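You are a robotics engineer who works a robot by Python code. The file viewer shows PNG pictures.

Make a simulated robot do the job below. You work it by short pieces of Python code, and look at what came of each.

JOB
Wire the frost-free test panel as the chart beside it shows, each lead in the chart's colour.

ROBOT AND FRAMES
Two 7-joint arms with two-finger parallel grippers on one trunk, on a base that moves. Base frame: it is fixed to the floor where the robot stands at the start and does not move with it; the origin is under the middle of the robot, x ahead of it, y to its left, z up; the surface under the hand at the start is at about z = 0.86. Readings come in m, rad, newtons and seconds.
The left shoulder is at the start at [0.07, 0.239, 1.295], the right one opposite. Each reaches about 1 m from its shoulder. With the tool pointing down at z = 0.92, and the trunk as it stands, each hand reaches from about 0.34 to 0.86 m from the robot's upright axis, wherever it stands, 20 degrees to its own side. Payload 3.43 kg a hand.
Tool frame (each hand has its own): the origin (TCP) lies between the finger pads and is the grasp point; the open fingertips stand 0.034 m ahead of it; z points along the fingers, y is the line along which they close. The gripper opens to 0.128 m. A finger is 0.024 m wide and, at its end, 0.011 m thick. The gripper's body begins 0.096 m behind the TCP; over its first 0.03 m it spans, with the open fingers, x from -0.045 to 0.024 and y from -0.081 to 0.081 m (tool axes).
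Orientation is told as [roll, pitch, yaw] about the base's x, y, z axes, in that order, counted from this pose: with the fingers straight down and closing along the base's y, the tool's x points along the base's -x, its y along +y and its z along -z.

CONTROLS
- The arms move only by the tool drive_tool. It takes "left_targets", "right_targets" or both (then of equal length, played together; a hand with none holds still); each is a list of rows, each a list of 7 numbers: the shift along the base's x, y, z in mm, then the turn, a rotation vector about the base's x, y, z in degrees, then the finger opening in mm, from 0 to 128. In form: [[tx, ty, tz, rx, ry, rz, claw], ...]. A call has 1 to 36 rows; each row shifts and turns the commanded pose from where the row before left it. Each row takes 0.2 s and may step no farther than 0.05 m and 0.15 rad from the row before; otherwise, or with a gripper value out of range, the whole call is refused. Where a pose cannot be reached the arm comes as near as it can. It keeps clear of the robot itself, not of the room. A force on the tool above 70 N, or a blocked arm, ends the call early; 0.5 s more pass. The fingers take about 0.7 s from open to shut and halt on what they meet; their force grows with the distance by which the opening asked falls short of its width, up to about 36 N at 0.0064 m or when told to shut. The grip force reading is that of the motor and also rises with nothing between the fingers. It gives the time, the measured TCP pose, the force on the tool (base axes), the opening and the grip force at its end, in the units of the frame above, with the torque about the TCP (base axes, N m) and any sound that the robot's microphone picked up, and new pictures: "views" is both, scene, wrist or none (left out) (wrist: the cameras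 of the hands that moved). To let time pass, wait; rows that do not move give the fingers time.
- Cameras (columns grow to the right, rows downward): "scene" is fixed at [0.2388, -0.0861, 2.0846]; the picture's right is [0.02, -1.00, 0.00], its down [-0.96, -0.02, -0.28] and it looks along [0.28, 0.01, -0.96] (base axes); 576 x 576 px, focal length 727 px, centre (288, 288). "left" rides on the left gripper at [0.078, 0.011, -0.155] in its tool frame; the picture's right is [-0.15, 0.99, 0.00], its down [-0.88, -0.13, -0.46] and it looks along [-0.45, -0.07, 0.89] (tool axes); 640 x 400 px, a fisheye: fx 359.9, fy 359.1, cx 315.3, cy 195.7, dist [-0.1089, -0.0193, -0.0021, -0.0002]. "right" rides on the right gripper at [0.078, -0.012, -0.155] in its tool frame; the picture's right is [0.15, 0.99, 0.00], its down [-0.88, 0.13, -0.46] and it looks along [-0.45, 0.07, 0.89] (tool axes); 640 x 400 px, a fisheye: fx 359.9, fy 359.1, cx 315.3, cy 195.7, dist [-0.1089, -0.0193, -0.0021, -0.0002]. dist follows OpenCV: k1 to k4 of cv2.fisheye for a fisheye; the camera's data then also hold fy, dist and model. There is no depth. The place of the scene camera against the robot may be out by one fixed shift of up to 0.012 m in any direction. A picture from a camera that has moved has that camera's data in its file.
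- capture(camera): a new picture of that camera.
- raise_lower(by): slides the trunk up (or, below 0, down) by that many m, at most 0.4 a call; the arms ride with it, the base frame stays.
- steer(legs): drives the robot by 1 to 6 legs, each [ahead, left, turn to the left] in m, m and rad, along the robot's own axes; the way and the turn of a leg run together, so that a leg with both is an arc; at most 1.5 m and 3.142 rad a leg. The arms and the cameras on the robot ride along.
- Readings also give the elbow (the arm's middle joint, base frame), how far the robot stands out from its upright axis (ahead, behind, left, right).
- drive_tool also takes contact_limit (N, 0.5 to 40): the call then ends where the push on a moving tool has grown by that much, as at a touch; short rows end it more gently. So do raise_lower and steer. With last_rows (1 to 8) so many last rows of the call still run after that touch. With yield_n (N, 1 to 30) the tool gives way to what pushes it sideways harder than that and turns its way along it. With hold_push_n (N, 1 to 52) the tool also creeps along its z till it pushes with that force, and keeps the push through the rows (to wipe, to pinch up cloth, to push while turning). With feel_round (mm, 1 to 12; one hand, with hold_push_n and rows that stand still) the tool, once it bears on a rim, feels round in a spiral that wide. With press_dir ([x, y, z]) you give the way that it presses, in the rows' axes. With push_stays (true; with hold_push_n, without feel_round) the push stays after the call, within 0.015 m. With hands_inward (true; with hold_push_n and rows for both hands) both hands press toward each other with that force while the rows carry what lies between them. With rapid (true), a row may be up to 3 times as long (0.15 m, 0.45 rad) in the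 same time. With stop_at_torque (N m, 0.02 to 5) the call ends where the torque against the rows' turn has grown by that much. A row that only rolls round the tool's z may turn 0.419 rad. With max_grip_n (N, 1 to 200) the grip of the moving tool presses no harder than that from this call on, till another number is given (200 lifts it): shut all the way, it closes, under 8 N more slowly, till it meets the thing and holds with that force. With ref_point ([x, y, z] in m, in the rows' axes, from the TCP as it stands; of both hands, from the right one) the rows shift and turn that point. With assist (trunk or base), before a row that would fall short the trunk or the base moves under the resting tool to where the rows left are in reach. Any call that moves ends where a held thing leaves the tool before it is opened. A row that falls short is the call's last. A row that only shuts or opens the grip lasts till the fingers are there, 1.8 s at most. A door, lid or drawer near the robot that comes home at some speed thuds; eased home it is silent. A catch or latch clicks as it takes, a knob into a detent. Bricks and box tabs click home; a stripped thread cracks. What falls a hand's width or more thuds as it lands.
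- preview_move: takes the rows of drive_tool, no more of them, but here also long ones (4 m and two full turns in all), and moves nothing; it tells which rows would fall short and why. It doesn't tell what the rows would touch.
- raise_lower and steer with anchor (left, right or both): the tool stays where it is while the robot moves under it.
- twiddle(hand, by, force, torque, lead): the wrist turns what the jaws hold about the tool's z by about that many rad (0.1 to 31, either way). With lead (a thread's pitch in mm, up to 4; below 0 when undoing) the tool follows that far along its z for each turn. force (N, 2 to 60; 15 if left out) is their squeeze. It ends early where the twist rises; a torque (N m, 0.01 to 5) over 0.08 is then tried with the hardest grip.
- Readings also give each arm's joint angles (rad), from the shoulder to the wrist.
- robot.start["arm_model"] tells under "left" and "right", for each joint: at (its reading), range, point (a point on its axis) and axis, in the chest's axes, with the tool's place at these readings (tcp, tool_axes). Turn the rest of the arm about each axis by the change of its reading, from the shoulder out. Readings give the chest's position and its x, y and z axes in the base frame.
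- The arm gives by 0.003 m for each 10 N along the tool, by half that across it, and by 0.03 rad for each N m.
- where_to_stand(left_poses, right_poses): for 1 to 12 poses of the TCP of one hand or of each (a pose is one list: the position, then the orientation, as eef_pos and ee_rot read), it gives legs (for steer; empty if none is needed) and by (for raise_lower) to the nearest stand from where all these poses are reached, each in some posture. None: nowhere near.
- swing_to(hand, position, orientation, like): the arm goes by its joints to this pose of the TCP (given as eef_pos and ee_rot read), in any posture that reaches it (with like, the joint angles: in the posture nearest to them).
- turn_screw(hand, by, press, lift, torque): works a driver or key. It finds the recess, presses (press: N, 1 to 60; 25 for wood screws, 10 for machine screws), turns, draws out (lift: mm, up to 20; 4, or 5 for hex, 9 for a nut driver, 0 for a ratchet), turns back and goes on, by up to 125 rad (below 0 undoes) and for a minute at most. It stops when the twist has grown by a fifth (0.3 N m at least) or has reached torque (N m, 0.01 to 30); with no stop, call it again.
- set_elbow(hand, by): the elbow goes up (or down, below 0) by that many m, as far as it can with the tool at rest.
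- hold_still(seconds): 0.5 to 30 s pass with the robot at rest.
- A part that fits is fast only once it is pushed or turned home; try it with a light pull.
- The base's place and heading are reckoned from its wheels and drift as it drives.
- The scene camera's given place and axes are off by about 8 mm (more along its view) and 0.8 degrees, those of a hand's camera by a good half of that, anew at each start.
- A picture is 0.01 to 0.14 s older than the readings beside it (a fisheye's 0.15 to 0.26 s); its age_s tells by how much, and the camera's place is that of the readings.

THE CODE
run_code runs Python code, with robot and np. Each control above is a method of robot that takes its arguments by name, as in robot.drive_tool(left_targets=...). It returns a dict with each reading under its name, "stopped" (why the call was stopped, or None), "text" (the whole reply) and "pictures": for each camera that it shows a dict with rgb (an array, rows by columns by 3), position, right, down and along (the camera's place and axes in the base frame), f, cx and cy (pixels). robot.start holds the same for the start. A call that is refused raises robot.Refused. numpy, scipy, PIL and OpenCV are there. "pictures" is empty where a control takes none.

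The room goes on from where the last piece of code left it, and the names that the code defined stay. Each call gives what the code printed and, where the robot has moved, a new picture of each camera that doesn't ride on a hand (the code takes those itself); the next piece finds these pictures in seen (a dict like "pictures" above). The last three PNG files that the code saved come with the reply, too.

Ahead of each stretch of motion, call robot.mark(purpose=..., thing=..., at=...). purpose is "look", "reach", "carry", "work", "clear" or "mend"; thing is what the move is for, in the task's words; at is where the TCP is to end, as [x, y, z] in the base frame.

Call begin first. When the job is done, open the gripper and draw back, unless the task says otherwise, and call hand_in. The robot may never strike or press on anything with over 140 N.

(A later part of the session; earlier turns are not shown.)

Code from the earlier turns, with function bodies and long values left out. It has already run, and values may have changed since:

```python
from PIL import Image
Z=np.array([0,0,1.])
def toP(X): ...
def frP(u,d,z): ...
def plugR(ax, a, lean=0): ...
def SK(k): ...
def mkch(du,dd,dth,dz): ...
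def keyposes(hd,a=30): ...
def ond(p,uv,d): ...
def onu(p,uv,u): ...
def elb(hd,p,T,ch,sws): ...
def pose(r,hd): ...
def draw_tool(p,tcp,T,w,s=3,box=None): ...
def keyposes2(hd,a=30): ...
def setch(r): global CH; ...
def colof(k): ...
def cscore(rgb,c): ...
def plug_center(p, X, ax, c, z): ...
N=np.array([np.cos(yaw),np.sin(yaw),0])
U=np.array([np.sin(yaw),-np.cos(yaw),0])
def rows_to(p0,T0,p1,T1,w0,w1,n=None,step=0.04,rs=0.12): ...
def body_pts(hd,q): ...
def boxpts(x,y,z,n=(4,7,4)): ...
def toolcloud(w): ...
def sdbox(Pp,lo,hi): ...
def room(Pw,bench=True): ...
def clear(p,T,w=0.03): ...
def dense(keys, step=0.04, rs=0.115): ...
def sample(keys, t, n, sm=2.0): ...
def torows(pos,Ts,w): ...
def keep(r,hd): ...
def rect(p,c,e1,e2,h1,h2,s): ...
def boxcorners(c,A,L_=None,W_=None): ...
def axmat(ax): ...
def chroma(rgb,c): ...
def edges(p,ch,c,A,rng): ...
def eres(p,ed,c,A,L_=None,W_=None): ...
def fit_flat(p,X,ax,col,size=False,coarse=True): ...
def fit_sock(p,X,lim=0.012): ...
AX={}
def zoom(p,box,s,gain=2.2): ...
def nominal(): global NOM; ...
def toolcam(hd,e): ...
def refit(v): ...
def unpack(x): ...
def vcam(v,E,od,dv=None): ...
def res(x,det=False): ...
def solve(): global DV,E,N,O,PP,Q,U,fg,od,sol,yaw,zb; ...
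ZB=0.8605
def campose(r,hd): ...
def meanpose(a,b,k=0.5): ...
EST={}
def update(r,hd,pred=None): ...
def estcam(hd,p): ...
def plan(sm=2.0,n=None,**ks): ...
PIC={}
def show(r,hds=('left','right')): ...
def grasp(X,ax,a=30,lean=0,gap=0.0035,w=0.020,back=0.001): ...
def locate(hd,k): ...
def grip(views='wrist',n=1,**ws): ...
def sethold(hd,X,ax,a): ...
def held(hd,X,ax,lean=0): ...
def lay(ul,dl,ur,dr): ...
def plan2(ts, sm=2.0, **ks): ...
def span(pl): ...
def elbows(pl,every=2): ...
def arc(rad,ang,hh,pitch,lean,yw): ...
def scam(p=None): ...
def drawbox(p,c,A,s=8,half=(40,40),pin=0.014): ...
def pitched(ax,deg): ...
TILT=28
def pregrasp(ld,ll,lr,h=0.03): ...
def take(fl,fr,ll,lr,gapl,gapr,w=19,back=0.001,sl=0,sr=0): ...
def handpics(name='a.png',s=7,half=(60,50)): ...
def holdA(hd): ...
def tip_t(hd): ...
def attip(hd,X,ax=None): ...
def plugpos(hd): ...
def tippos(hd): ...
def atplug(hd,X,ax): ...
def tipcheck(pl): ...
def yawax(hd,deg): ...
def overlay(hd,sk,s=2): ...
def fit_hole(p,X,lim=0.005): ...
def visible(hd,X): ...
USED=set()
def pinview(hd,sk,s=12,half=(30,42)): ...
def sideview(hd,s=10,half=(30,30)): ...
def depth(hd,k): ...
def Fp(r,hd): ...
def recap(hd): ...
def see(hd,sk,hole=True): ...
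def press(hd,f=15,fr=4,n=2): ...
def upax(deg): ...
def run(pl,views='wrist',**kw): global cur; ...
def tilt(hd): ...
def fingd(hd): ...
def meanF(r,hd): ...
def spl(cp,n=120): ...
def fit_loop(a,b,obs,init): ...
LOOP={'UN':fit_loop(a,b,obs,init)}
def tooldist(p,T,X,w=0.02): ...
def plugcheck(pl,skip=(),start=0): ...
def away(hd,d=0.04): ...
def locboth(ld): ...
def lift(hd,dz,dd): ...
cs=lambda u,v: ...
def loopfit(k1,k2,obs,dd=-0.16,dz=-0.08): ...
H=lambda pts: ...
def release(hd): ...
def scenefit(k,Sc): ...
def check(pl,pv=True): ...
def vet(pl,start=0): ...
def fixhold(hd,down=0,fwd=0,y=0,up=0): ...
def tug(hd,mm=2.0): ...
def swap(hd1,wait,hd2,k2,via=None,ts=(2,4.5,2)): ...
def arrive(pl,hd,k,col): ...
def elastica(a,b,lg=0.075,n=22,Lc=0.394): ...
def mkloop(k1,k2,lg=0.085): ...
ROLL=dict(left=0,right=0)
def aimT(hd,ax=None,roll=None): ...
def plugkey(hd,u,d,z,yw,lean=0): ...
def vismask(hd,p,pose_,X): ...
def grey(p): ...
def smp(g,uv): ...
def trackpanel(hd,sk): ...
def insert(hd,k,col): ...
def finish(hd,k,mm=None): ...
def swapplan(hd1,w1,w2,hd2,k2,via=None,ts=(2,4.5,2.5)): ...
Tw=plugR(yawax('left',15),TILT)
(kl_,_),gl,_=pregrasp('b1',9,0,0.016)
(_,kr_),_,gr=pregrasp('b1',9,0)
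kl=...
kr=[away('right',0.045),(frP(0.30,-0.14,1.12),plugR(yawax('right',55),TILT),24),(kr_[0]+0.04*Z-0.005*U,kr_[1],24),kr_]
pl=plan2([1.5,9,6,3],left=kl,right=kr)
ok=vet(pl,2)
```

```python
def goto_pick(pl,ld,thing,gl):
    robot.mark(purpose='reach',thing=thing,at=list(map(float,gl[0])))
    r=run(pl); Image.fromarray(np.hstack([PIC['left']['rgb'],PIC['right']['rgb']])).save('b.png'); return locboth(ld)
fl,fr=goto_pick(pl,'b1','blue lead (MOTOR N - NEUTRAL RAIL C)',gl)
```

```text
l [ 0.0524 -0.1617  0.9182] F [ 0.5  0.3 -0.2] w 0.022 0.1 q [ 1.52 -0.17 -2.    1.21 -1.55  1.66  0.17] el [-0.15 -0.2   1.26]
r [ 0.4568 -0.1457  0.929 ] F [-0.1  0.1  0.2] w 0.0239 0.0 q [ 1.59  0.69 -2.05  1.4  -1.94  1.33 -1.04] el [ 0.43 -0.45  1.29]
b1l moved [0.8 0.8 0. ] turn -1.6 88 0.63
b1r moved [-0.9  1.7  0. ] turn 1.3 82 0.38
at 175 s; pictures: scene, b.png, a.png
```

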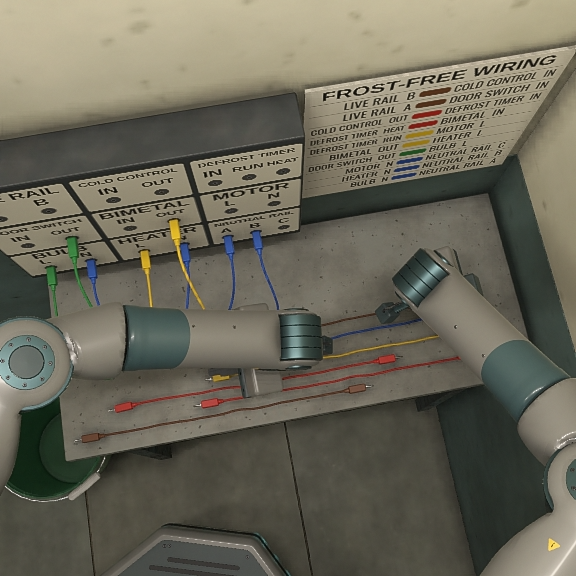

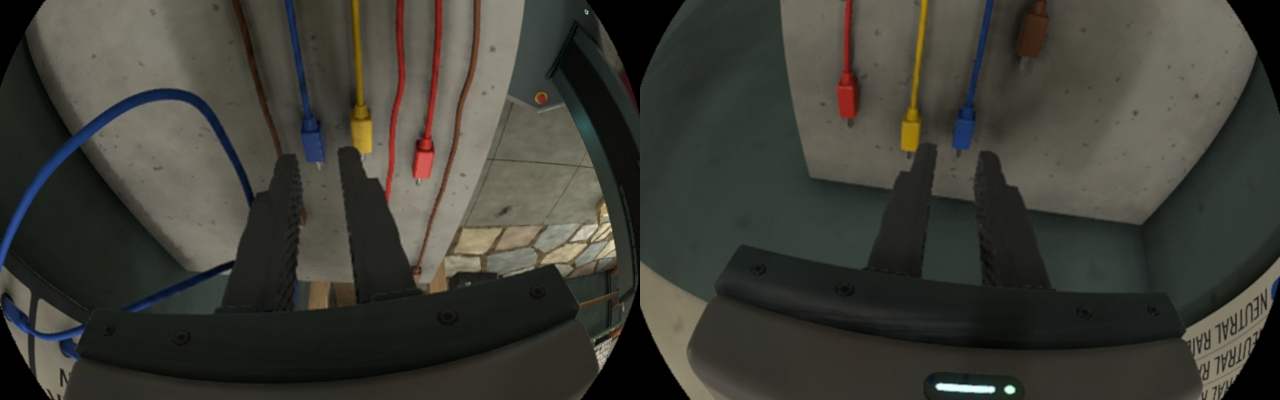

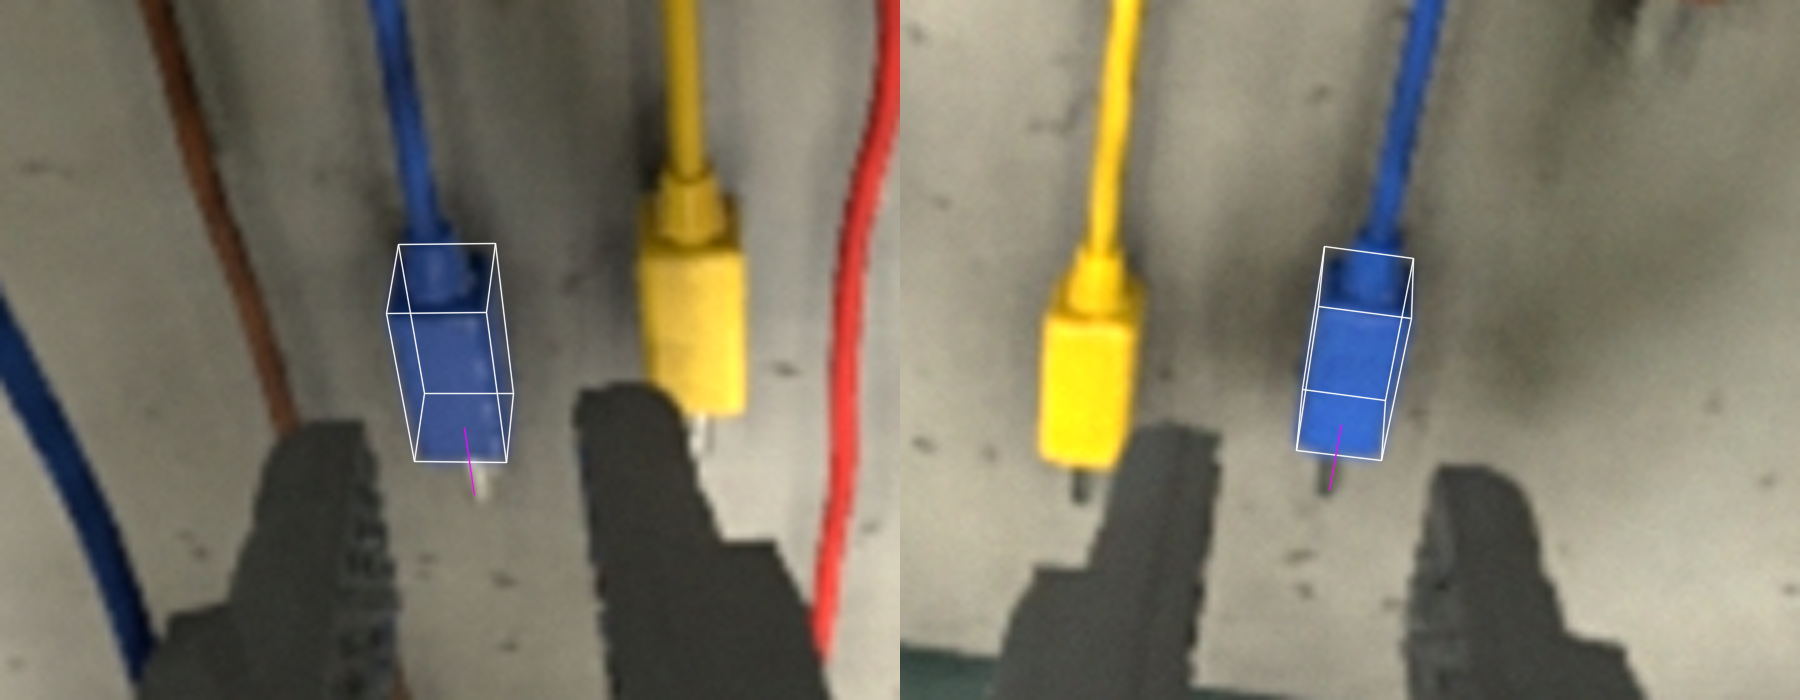

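```python
fl['ax']=(fl['ax']+AX['b1l'])/2; fr['ax']=(fr['ax']+AX['b1r'])/2
r=take(fl,fr,9,0,0.0008,0.0033,w=17.5,sl=0.0005)
if r:
    handpics()
    ul,dl,_=toP(plugpos('left')); ur,dr,_=toP(plugpos('right'))
    kl=[lift('left',0.028,-0.015),plugkey('left',ul-0.005,-0.235,0.915,92,8),plugkey('left',ul-0.045,-0.245,1.04,62),plugkey('left',-0.03,-0.16,1.175,8),plugkey('left',-0.025,-0.11,1.185,0)]
    kr=[lift('right',0.028,-0.005),plugkey('right',ur-0.012,-0.19,0.915,85),plugkey('right',ur-0.09,-0.185,1.02,62),(*attip('right',SK('NC')-0.04*N+0.025*Z+0.035*U),0),(*attip('right',SK('NC')-0.011*N,upax(1)),0)]
    pl=plan2([1.5,2.5,4.5,9,2.5],left=kl,right=kr); ok=vet(pl); print(ok)
```

```text
left 5 rows; least room (0.1007, 'house/bench') at 5
right 5 rows; least room (0.0893, 'fing/rwall') at 0
hands apart 0.042 at 5
l [ 0.0535 -0.1558  0.8995] F [ 0.3 -0.3  0.1] w 0.0181 0.1 q [ 1.49 -0.19 -2.02  1.16 -1.57  1.64  0.14] el [-0.15 -0.21  1.25]
r [ 0.4562 -0.143   0.899 ] F [-0.2 -0.6  0.2] w 0.0177 0.0 q [ 1.54  0.66 -2.05  1.35 -1.96  1.29 -1.04] el [ 0.42 -0.44  1.26]
height left over [ 0.0003 -0.0002]
l [ 0.054  -0.1555  0.9001] F [0.2 1.3 2.5] w 0.0109 35.9 q [ 1.49 -0.19 -2.02  1.16 -1.57  1.64  0.14] el [-0.15 -0.21  1.25]
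r [ 0.4564 -0.1428  0.8992] F [-0.   0.3  0.3] w 0.0109 35.7 q [ 1.54  0.66 -2.05  1.35 -1.96  1.29 -1.04] el [ 0.42 -0.44  1.27]
{'left': {'c': array([0.0002, 0.    , 0.0376]), 'a': 28}, 'right': {'c': array([0.0004, 0.    , 0.0371]), 'a': 28}}
left 22 rows; least room (0.0999, 'house/panel') at 0
right 22 rows; least room (0.0677, 'house/panel') at 22
hands apart 0.036 at 6
left elbow umax -0.147 forearm to panel 0.110 j6max 1.79 err 0.0000 q [ 1.96  0.32 -1.65  1.94 -1.68  1.64 -1.25]
right elbow umax 0.463 forearm to panel 0.122 j6max 1.42 err 0.0000 q [ 1.78  0.59 -1.94  1.76 -1.89  0.98 -2.12]
left tip d max -0.0825
right tip d max -0.0110
left to seated plugs (0.062, 'house', 'NA', 0) to loops (-0.011, 'fing', 'HN', 2)
right to seated plugs (0.019, 'fing', 'NB', 22) to loops (0.029, 'fing', 'HN', 22)
span [0.437 0.437 0.437 0.436 0.434 0.431 0.425 0.417 0.409 0.401 0.39  0.377 0.364 0.351 0.339 0.327 0.316 0.306 0.296 0.287 0.279 0.273 0.271]
True
at 177 s; pictures: scene, a.png
```

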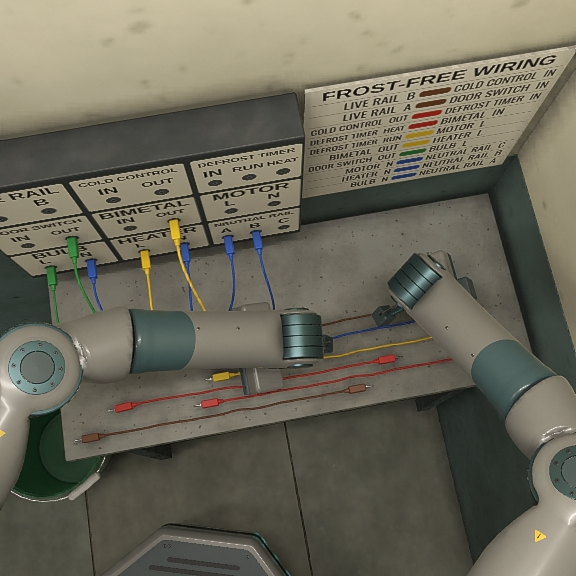

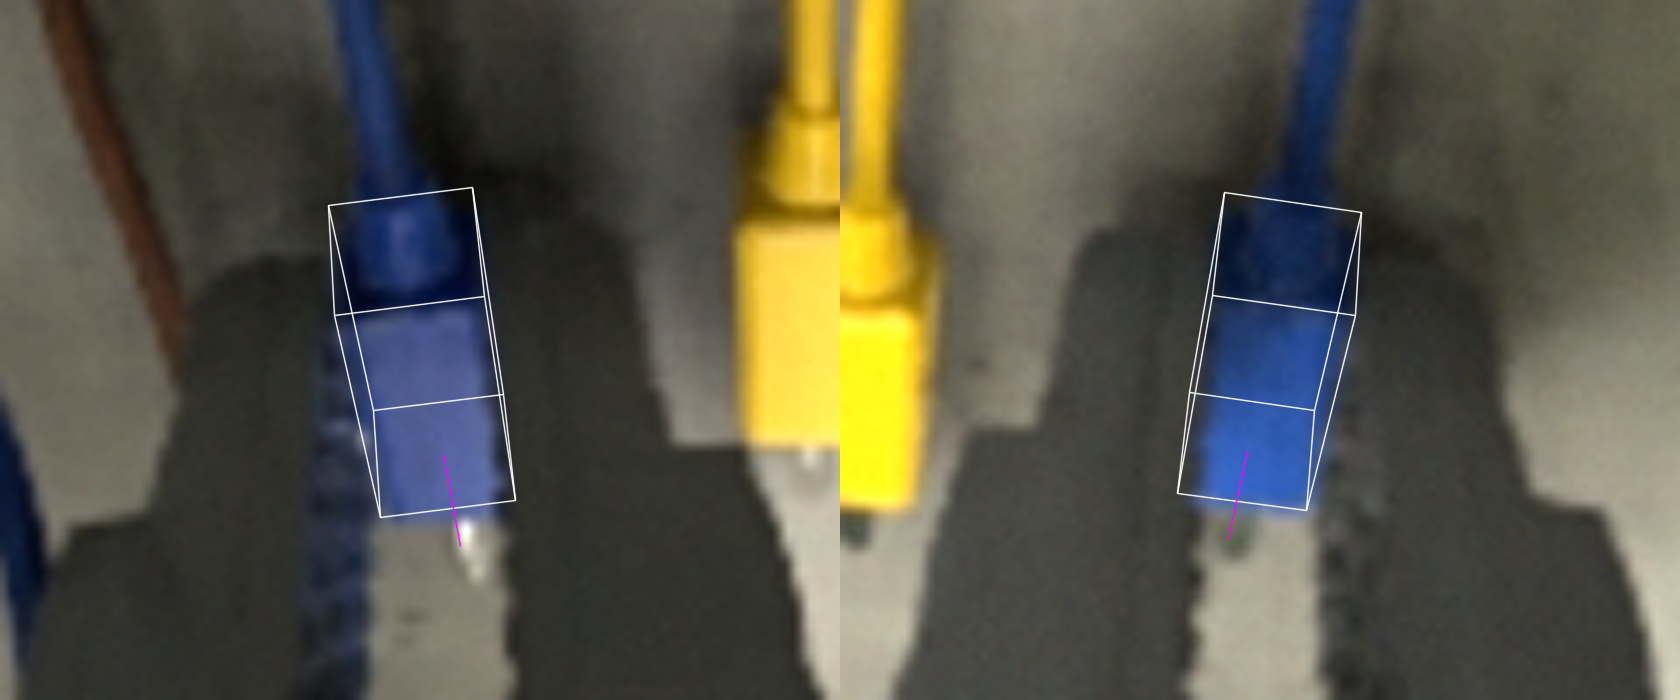

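```python
arrive(pl,'right','NC','blue')
Image.fromarray(pinview('left',None)).save('c.png')
```

```text
l [-0.0254 -0.1275  1.2182] F [ 0.6 -0.3  0.9] w 0.0109 35.9 q [ 1.99  0.32 -1.7   1.95 -1.66  1.59 -1.23] el [-0.36 -0.17  1.46]
r [ 0.1832 -0.0558  1.06  ] F [ 0.7 -0.  -0.4] w 0.0108 35.7 q [ 1.79  0.59 -1.96  1.77 -1.9   0.96 -2.12] el [ 0.4  -0.42  1.36]
right sees [] hole 0.60 shift [-0.2  0.4  0.6] rot [ 0. -0.  0.] res 0.00
[ -0.2 -10.2   1.9] [-0.   1.1]
left sees ['LA', 'LB', 'TI', 'TR', 'TH', 'DI', 'ML', 'MN'] hole 0.00 shift [-0.1  0.9  0.4] rot [-0.1   0.01  0.02] res 0.20
at 182 s; pictures: scene, a.png, b.png, c.png
```

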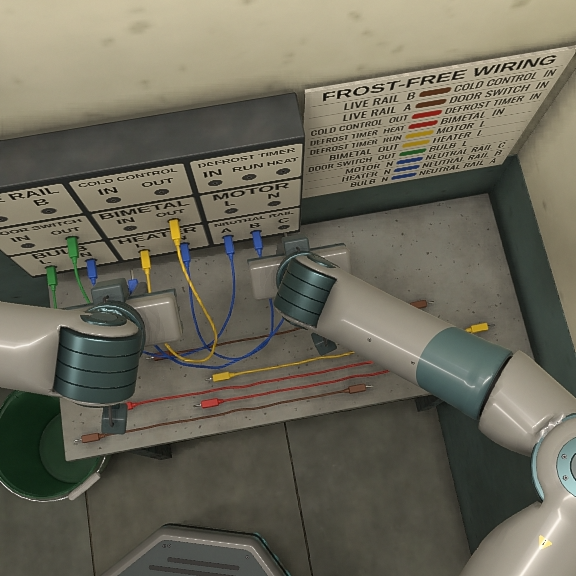

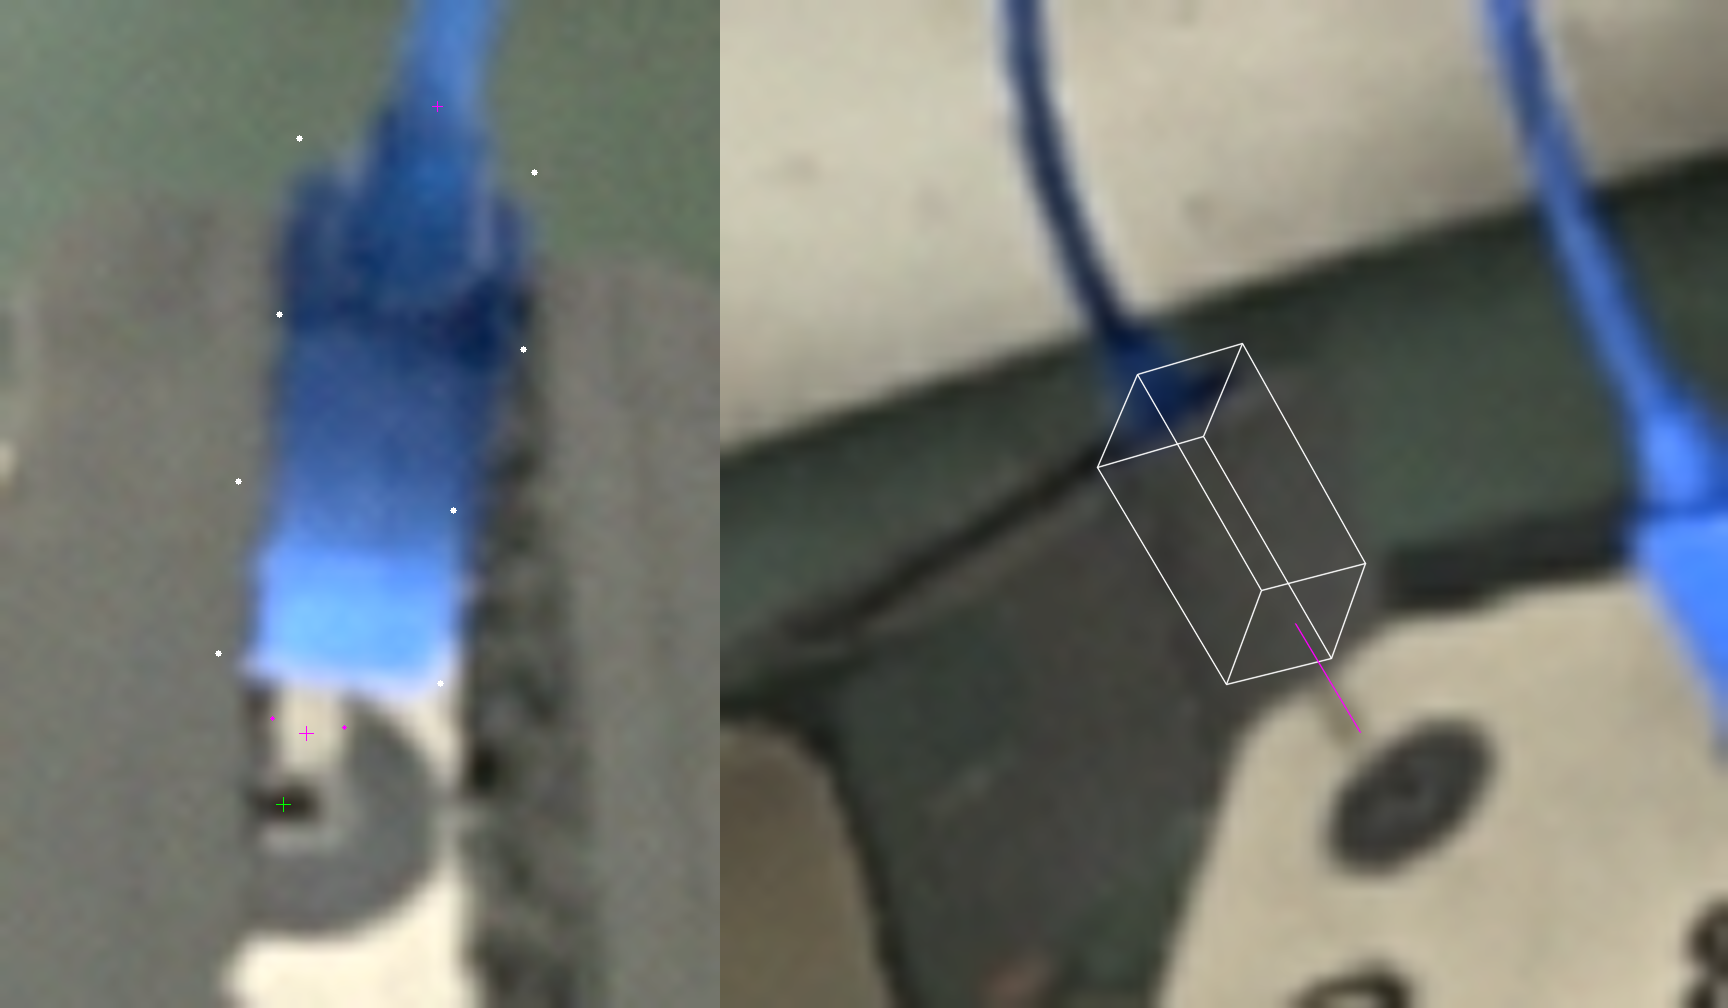

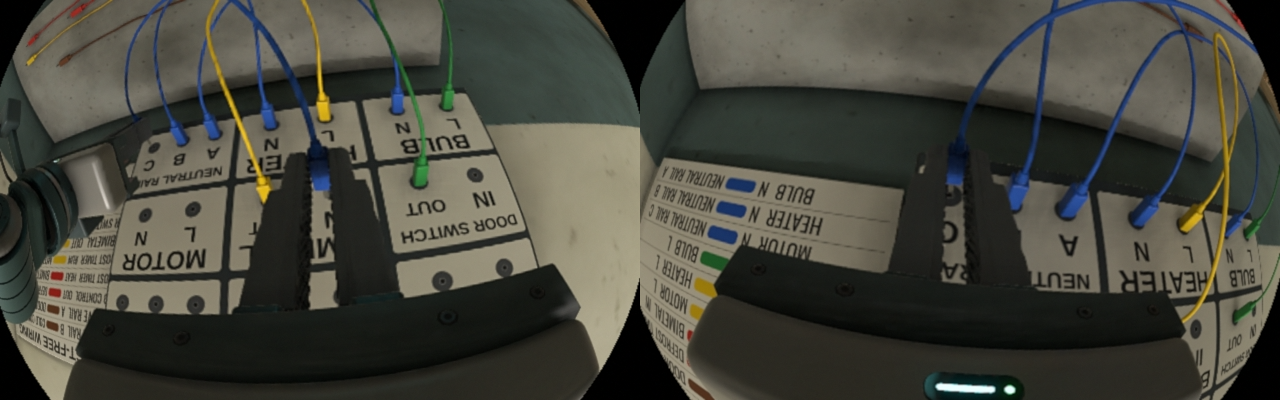

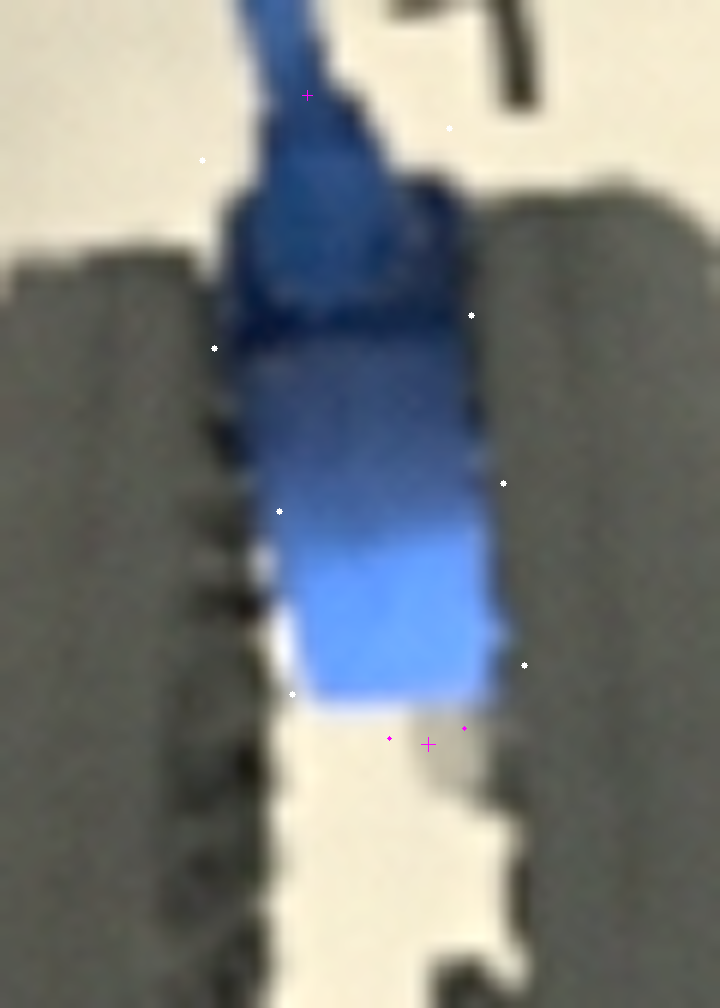

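```python
fixhold('left',0,1.4,1.1,0.4)
ok=insert('right','NC','blue') and finish('right','NC'); print(ok)
```

```text
r [ 0.1832 -0.0501  1.0579] F [-0.1 -0.2 -0.1] w 0.0108 36.4 q [ 1.78  0.58 -1.96  1.75 -1.89  0.95 -2.12] el [ 0.39 -0.42  1.36]
right sees no socket
right tracked 1152 shift [ 0.  -2.1  0.2] rot [-0.    0.   -0.02] res 0.27
at mouth [-0.  -7.  -0.6]
STOPPED stopped in row 11 (right hand): the force on the tool changed by as much as was asked; the commanded pose now lies on the row's line, as far along as the tool got
['heard: snap', "stopped in row 11 (right hand): the force on the tool changed by as much as was asked; the commanded pose now lies on the row's line, as far along as the tool got"]
r [ 0.1824 -0.0323  1.0586] F [-0.  -5.2  1.1] w 0.0108 36.0 q [ 1.77  0.54 -1.95  1.66 -1.84  0.96 -2.19] el [ 0.38 -0.4   1.36]
right sees ['BI'] hole 0.00 shift [0.8 1.1 0.2] rot [ 0.01  0.01 -0.03] res 0.09
right tracked 1273 shift [-0.6 -0.6  0.4] rot [-0.05  0.29  0.07] res 0.35
took 2.8 snap True [-0.6 12.7 -0.4] [-0.2 -0.1] [-5.3 -5.4]
r [ 0.1833 -0.0327  1.0587] F [-1.   3.4  0.3] w 0.0108 35.7 q [ 1.77  0.55 -1.95  1.68 -1.87  0.95 -2.17] el [ 0.39 -0.41  1.36]
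right sees ['BI'] hole 0.00 shift [ 0.4  0.3 -0.6] rot [-0.01  0.   -0.01] res 0.05
right tracked 1319 shift [-1.  -0.5  0.4] rot [-0.06  0.03 -0.05] res 0.35
pull 5.0 mm [-1.7  3.6  1.2] depth 12.7 -> 12.4
True
at 187 s; pictures: scene, a.png
```

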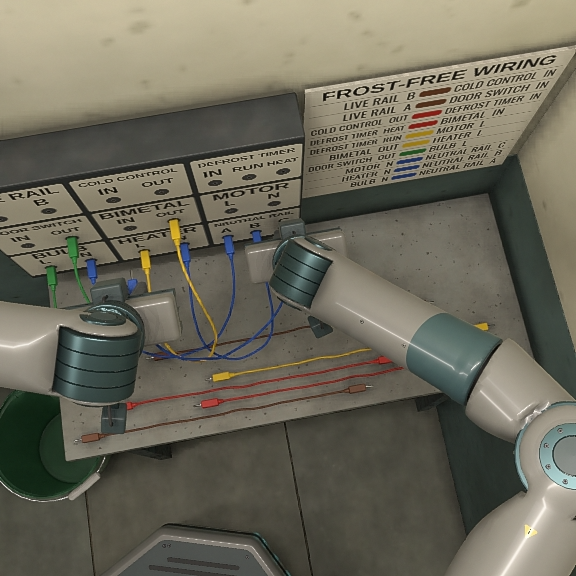

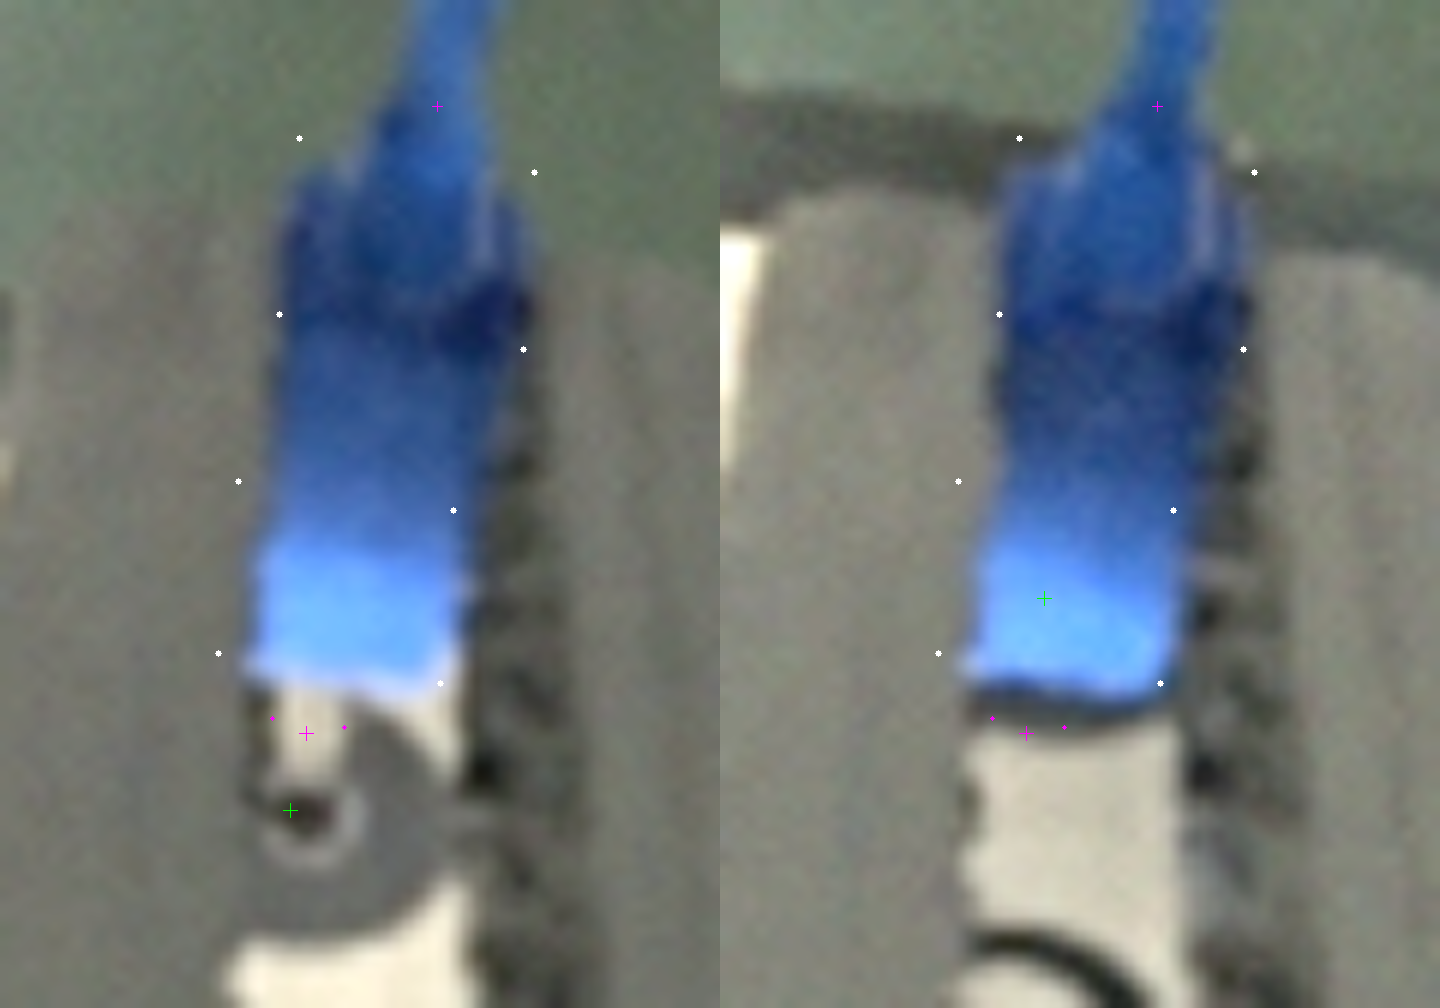

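```python
import inspect
print({h:(toP(EST[h][0]).round(3)) for h in EST}, USED, LOOP.keys())
```

```text
{'right': array([ 0.183, -0.033,  1.058]), 'left': array([-0.026, -0.127,  1.219])} {'HL', 'NC', 'UN', 'DO', 'NA', 'HN', 'BO', 'NB', 'UL'} dict_keys(['UN', 'HN', 'UL', 'HL'])
at 187 s; pictures: none, as the robot has not moved
```

```python
release('right')
(kl_,kr_),gl,gr=pregrasp('y1',0,0,0.03)
print(toP(kr_[0]),toP(kl_[0]))
def emptykey(hd,u,d,z,yw,lean=0,w=21):
    return (frP(u,d,z),plugR(yawax(hd,yw),TILT,lean*(-1 if hd=='left' else 1)),w)
s=SK('MN')
w1=emptykey('right',0.32,-0.13,1.09,50)
w2=emptykey('right',0.42,-0.165,1.0,85)
a1=away('right',0.04)
pl=plan2([2,5,3.5,2.5],right=[a1,w1,w2,w2],left=[(*EST['left'],0),(*attip('left',s-0.055*N+0.045*Z-0.11*U,upax(1)),0),(*attip('left',s-0.03*N+0.012*Z-0.02*U,upax(1)),0),(*attip('left',s-0.011*N,upax(1)),0)])
print(vet(pl,2))
```

```text
r [ 0.1828 -0.0332  1.0582] F [-0.4  0.5 -0.4] w 0.0207 0.0 q [ 1.77  0.56 -1.95  1.68 -1.86  0.94 -2.17] el [ 0.39 -0.41  1.36]
[ 0.466  -0.1781  0.9294] [ 0.0628 -0.1814  0.9294]
right 15 rows; least room (0.0449, 'house/panel') at 0
left 15 rows; least room (0.0695, 'house/panel') at 15
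hands apart 0.013 at 15
right elbow umax 0.439 forearm to panel 0.110 j6max 1.43 err 0.0000 q [ 1.73  0.74 -2.06  1.62 -1.91  1.43 -1.01]
left elbow umax -0.167 forearm to panel 0.132 j6max 1.59 err 0.0000 q [ 1.83 -0.13 -1.77  1.2  -1.76  1.48 -1.5 ]
left tip d max -0.0110
right to seated plugs (0.008, 'fing', 'NC', 2) to loops (0.041, 'fing', 'HN', 2)
left to seated plugs (0.059, 'fing', 'BO', 8) to loops (0.052, 'fing', 'HL', 8)
False
at 188 s; pictures: scene
```

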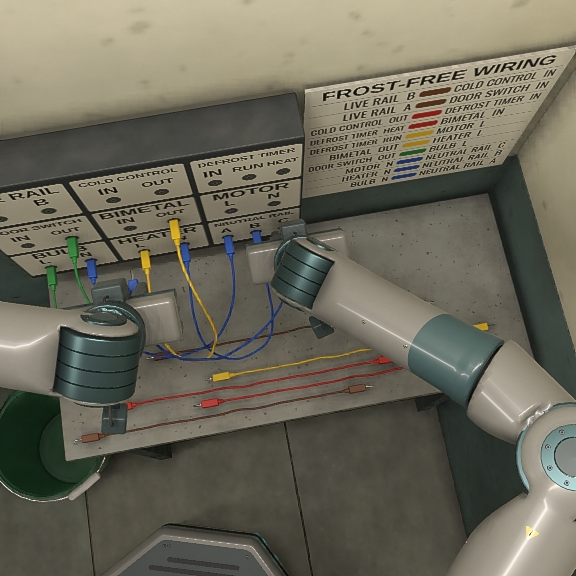

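```python
w1=emptykey('right',0.33,-0.135,1.075,55)
w2=(kr_[0]+0.03*Z,kr_[1],24)
pl=plan2([2,5,4.5,2.5],right=[a1,w1,w2,kr_],left=[(*EST['left'],0),(*attip('left',s-0.06*N+0.05*Z-0.13*U,upax(1)),0),(*attip('left',s-0.03*N+0.012*Z-0.02*U,upax(1)),0),(*attip('left',s-0.011*N,upax(1)),0)])
print(vet(pl,2))
```

```text
right 16 rows; least room (0.0449, 'house/panel') at 0
left 16 rows; least room (0.0695, 'house/panel') at 16
hands apart 0.059 at 9
right elbow umax 0.448 forearm to panel 0.110 j6max 1.39 err 0.0000 q [ 1.61  0.76 -2.08  1.5  -1.96  1.33 -1.  ]
left elbow umax -0.167 forearm to panel 0.132 j6max 1.59 err 0.0000 q [ 1.83 -0.13 -1.77  1.2  -1.76  1.48 -1.5 ]
left tip d max -0.0110
right to seated plugs (0.008, 'fing', 'NC', 2) to loops (0.041, 'fing', 'HN', 2)
left to seated plugs (0.057, 'fing', 'BO', 9) to loops (0.051, 'fing', 'HL', 9)
True
at 188 s; pictures: scene
```

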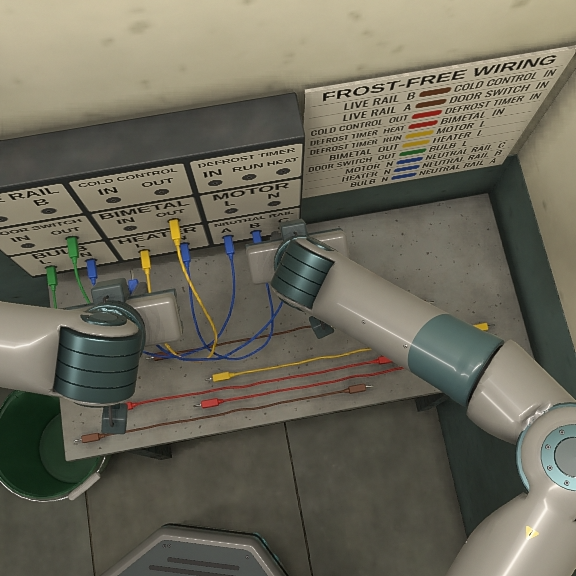

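```python
arrive(pl,'left','MN','blue')
```

```text
Traceback (most recent call last):
  File "code84", line 1, in <module>
    arrive(pl,'left','MN','blue')
    ~~~~~~^^^^^^^^^^^^^^^^^^^^^^^
  File "code67", line 9, in arrive
    run(pl); see(hd,k); print(depth(hd,k),tilt(hd)); o='left' if hd=='right' else 'right'; see(o,k,False)
    ~~~^^^^
  File "code48", line 6, in run
    r=robot.drive_tool(**rows,**kw); cur=r; setch(r)
Refused: row 5 steps farther than a row can; nothing moved
at 188 s; pictures: scene
```

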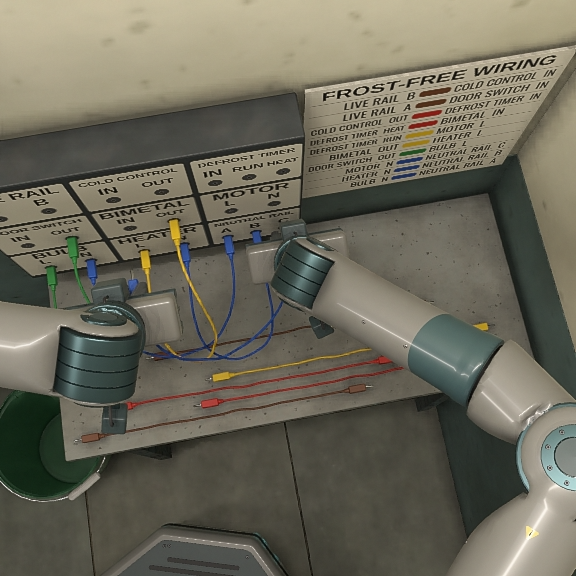

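```python
def steps(pl):
    o={}
    for hd,v in pl.items():
        R=np.array(torows(*v)); o[hd]=(round(float(np.linalg.norm(R[:,:3],axis=1).max()),1),round(float(np.radians(np.linalg.norm(R[:,3:6],axis=1).max())),3))
    print('steps',o); return all(a<=49.9 and b<=0.149 for a,b in o.values())
pl=plan2([2,8.5,5.5,2.5],right=[a1,w1,w2,kr_],left=[(*EST['left'],0),(*attip('left',s-0.06*N+0.05*Z-0.13*U,upax(1)),0),(*attip('left',s-0.03*N+0.012*Z-0.02*U,upax(1)),0),(*attip('left',s-0.011*N,upax(1)),0)])
if vet(pl,2) and steps(pl): arrive(pl,'left','MN','blue')
```

```text
right 21 rows; least room (0.0449, 'house/panel') at 0
left 21 rows; least room (0.0695, 'house/panel') at 21
hands apart 0.059 at 13
right elbow umax 0.448 forearm to panel 0.110 j6max 1.38 err 0.0000 q [ 1.61  0.76 -2.08  1.5  -1.96  1.33 -1.  ]
left elbow umax -0.167 forearm to panel 0.132 j6max 1.59 err 0.0000 q [ 1.83 -0.13 -1.77  1.2  -1.76  1.48 -1.5 ]
left tip d max -0.0110
right to seated plugs (0.007, 'fing', 'NC', 2) to loops (0.041, 'fing', 'HN', 2)
left to seated plugs (0.058, 'fing', 'BO', 13) to loops (0.051, 'fing', 'HL', 13)
steps {'right': (32.5, 0.11), 'left': (21.3, 0.002)}
r [ 0.4672 -0.1826  0.929 ] F [0.2 0.4 0. ] w 0.024 0.0 q [ 1.61  0.76 -2.08  1.5  -1.96  1.33 -0.99] el [ 0.45 -0.47  1.3 ]
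l [ 0.1716 -0.0587  1.1592] F [-0.2 -0.8 -0.1] w 0.0107 35.5 q [ 1.82 -0.13 -1.76  1.21 -1.77  1.48 -1.49] el [-0.17 -0.2   1.4 ]
left sees ['CI', 'BI', 'ML'] hole 0.50 shift [ 1.5 -0.   0.2] rot [-0.05 -0.01  0.02] res 0.18
[  1.7 -11.8   0.3] [-0.1  1. ]
right sees no socket
at 193 s; pictures: scene, a.png, b.png
```

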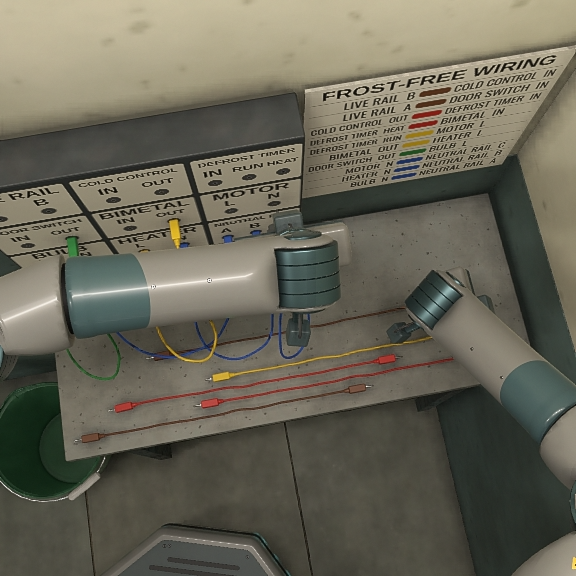

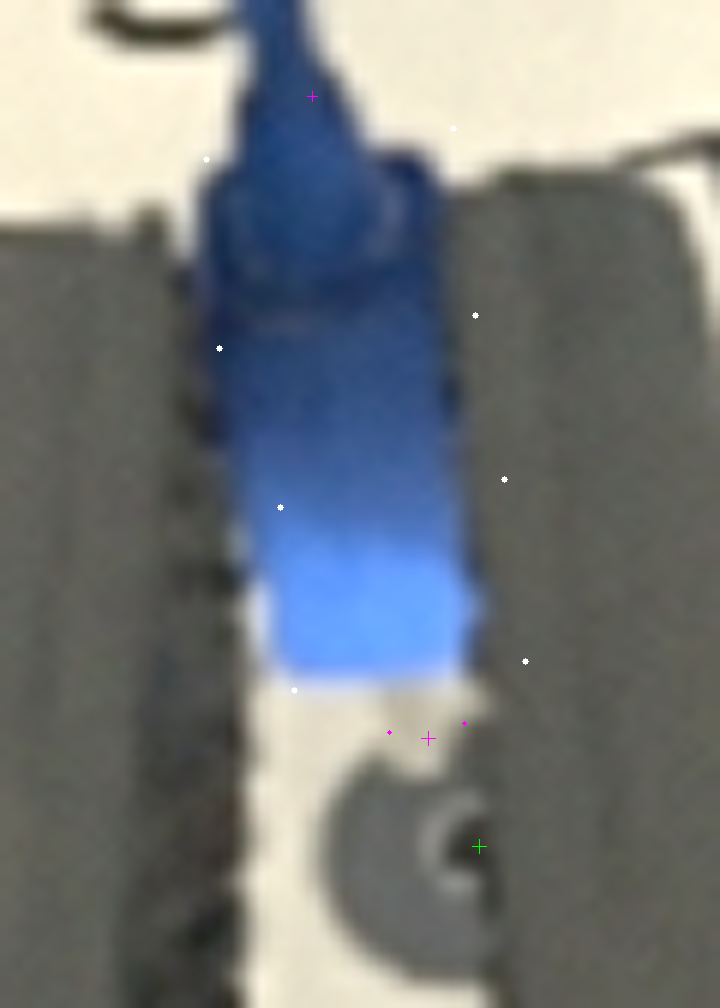

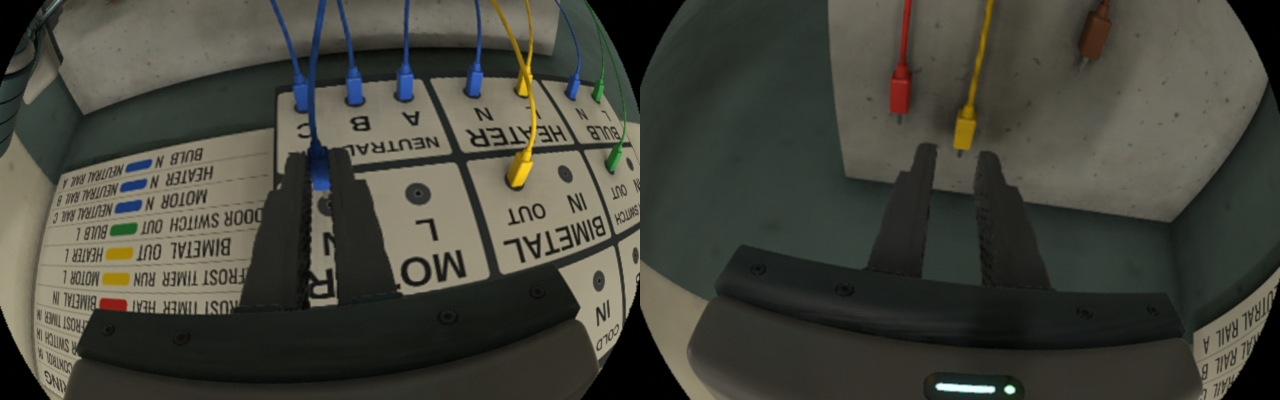

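```python
fixhold('left',0,0.5,-0.3,0)
print(insert('left','MN','blue') and finish('left','MN'))
```

```text
l [ 0.1699 -0.0518  1.159 ] F [0.2 0.3 0.2] w 0.0107 35.8 q [ 1.82 -0.13 -1.77  1.2  -1.77  1.48 -1.5 ] el [-0.17 -0.2   1.4 ]
left sees ['CI', 'BI', 'ML'] hole 0.00 shift [ 0.6 -0.4 -0.4] rot [ 0.    0.02 -0.  ] res 0.15
left tracked 4117 shift [0.1 0.2 0.2] rot [-0.04  0.07  0.04] res 0.20
at mouth [-0.6 -4.6 -0.3]
STOPPED stopped in row 11 (left hand): the force on the tool changed by as much as was asked; the commanded pose now lies on the row's line, as far along as the tool got
['heard: snap', "stopped in row 11 (left hand): the force on the tool changed by as much as was asked; the commanded pose now lies on the row's line, as far along as the tool got"]
l [ 0.17   -0.0332  1.1598] F [-0.9 -4.4  0. ] w 0.0107 36.4 q [ 1.81 -0.13 -1.76  1.11 -1.75  1.46 -1.59] el [-0.17 -0.2   1.39]
left sees ['BI', 'ML'] hole 0.00 shift [ 0.7  0.1 -0.8] rot [-0.02 -0.   -0.  ] res 0.05
left tracked 4096 shift [ 0.1 -0.   0.3] rot [-0.05  0.07 -0.01] res 0.27
took 3.0 snap True [-0.2 13.5 -0.9] [ 0.4 -0.4] [-6.9 -6.7]
l [ 0.1696 -0.034   1.1589] F [1.8 6.  0.3] w 0.0107 36.2 q [ 1.82 -0.13 -1.77  1.16 -1.78  1.46 -1.55] el [-0.17 -0.2   1.4 ]
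left sees ['BI', 'ML'] hole 0.00 shift [ 0.7  0.2 -1.1] rot [-0.03 -0.   -0.01] res 0.10
left tracked 4107 shift [ 0.  -0.4  0.5] rot [-0.1   0.14 -0.14] res 0.28
pull 4.9 mm [1.6 4.5 0.5] depth 13.5 -> 13.3
True
at 198 s; pictures: scene, a.png
```

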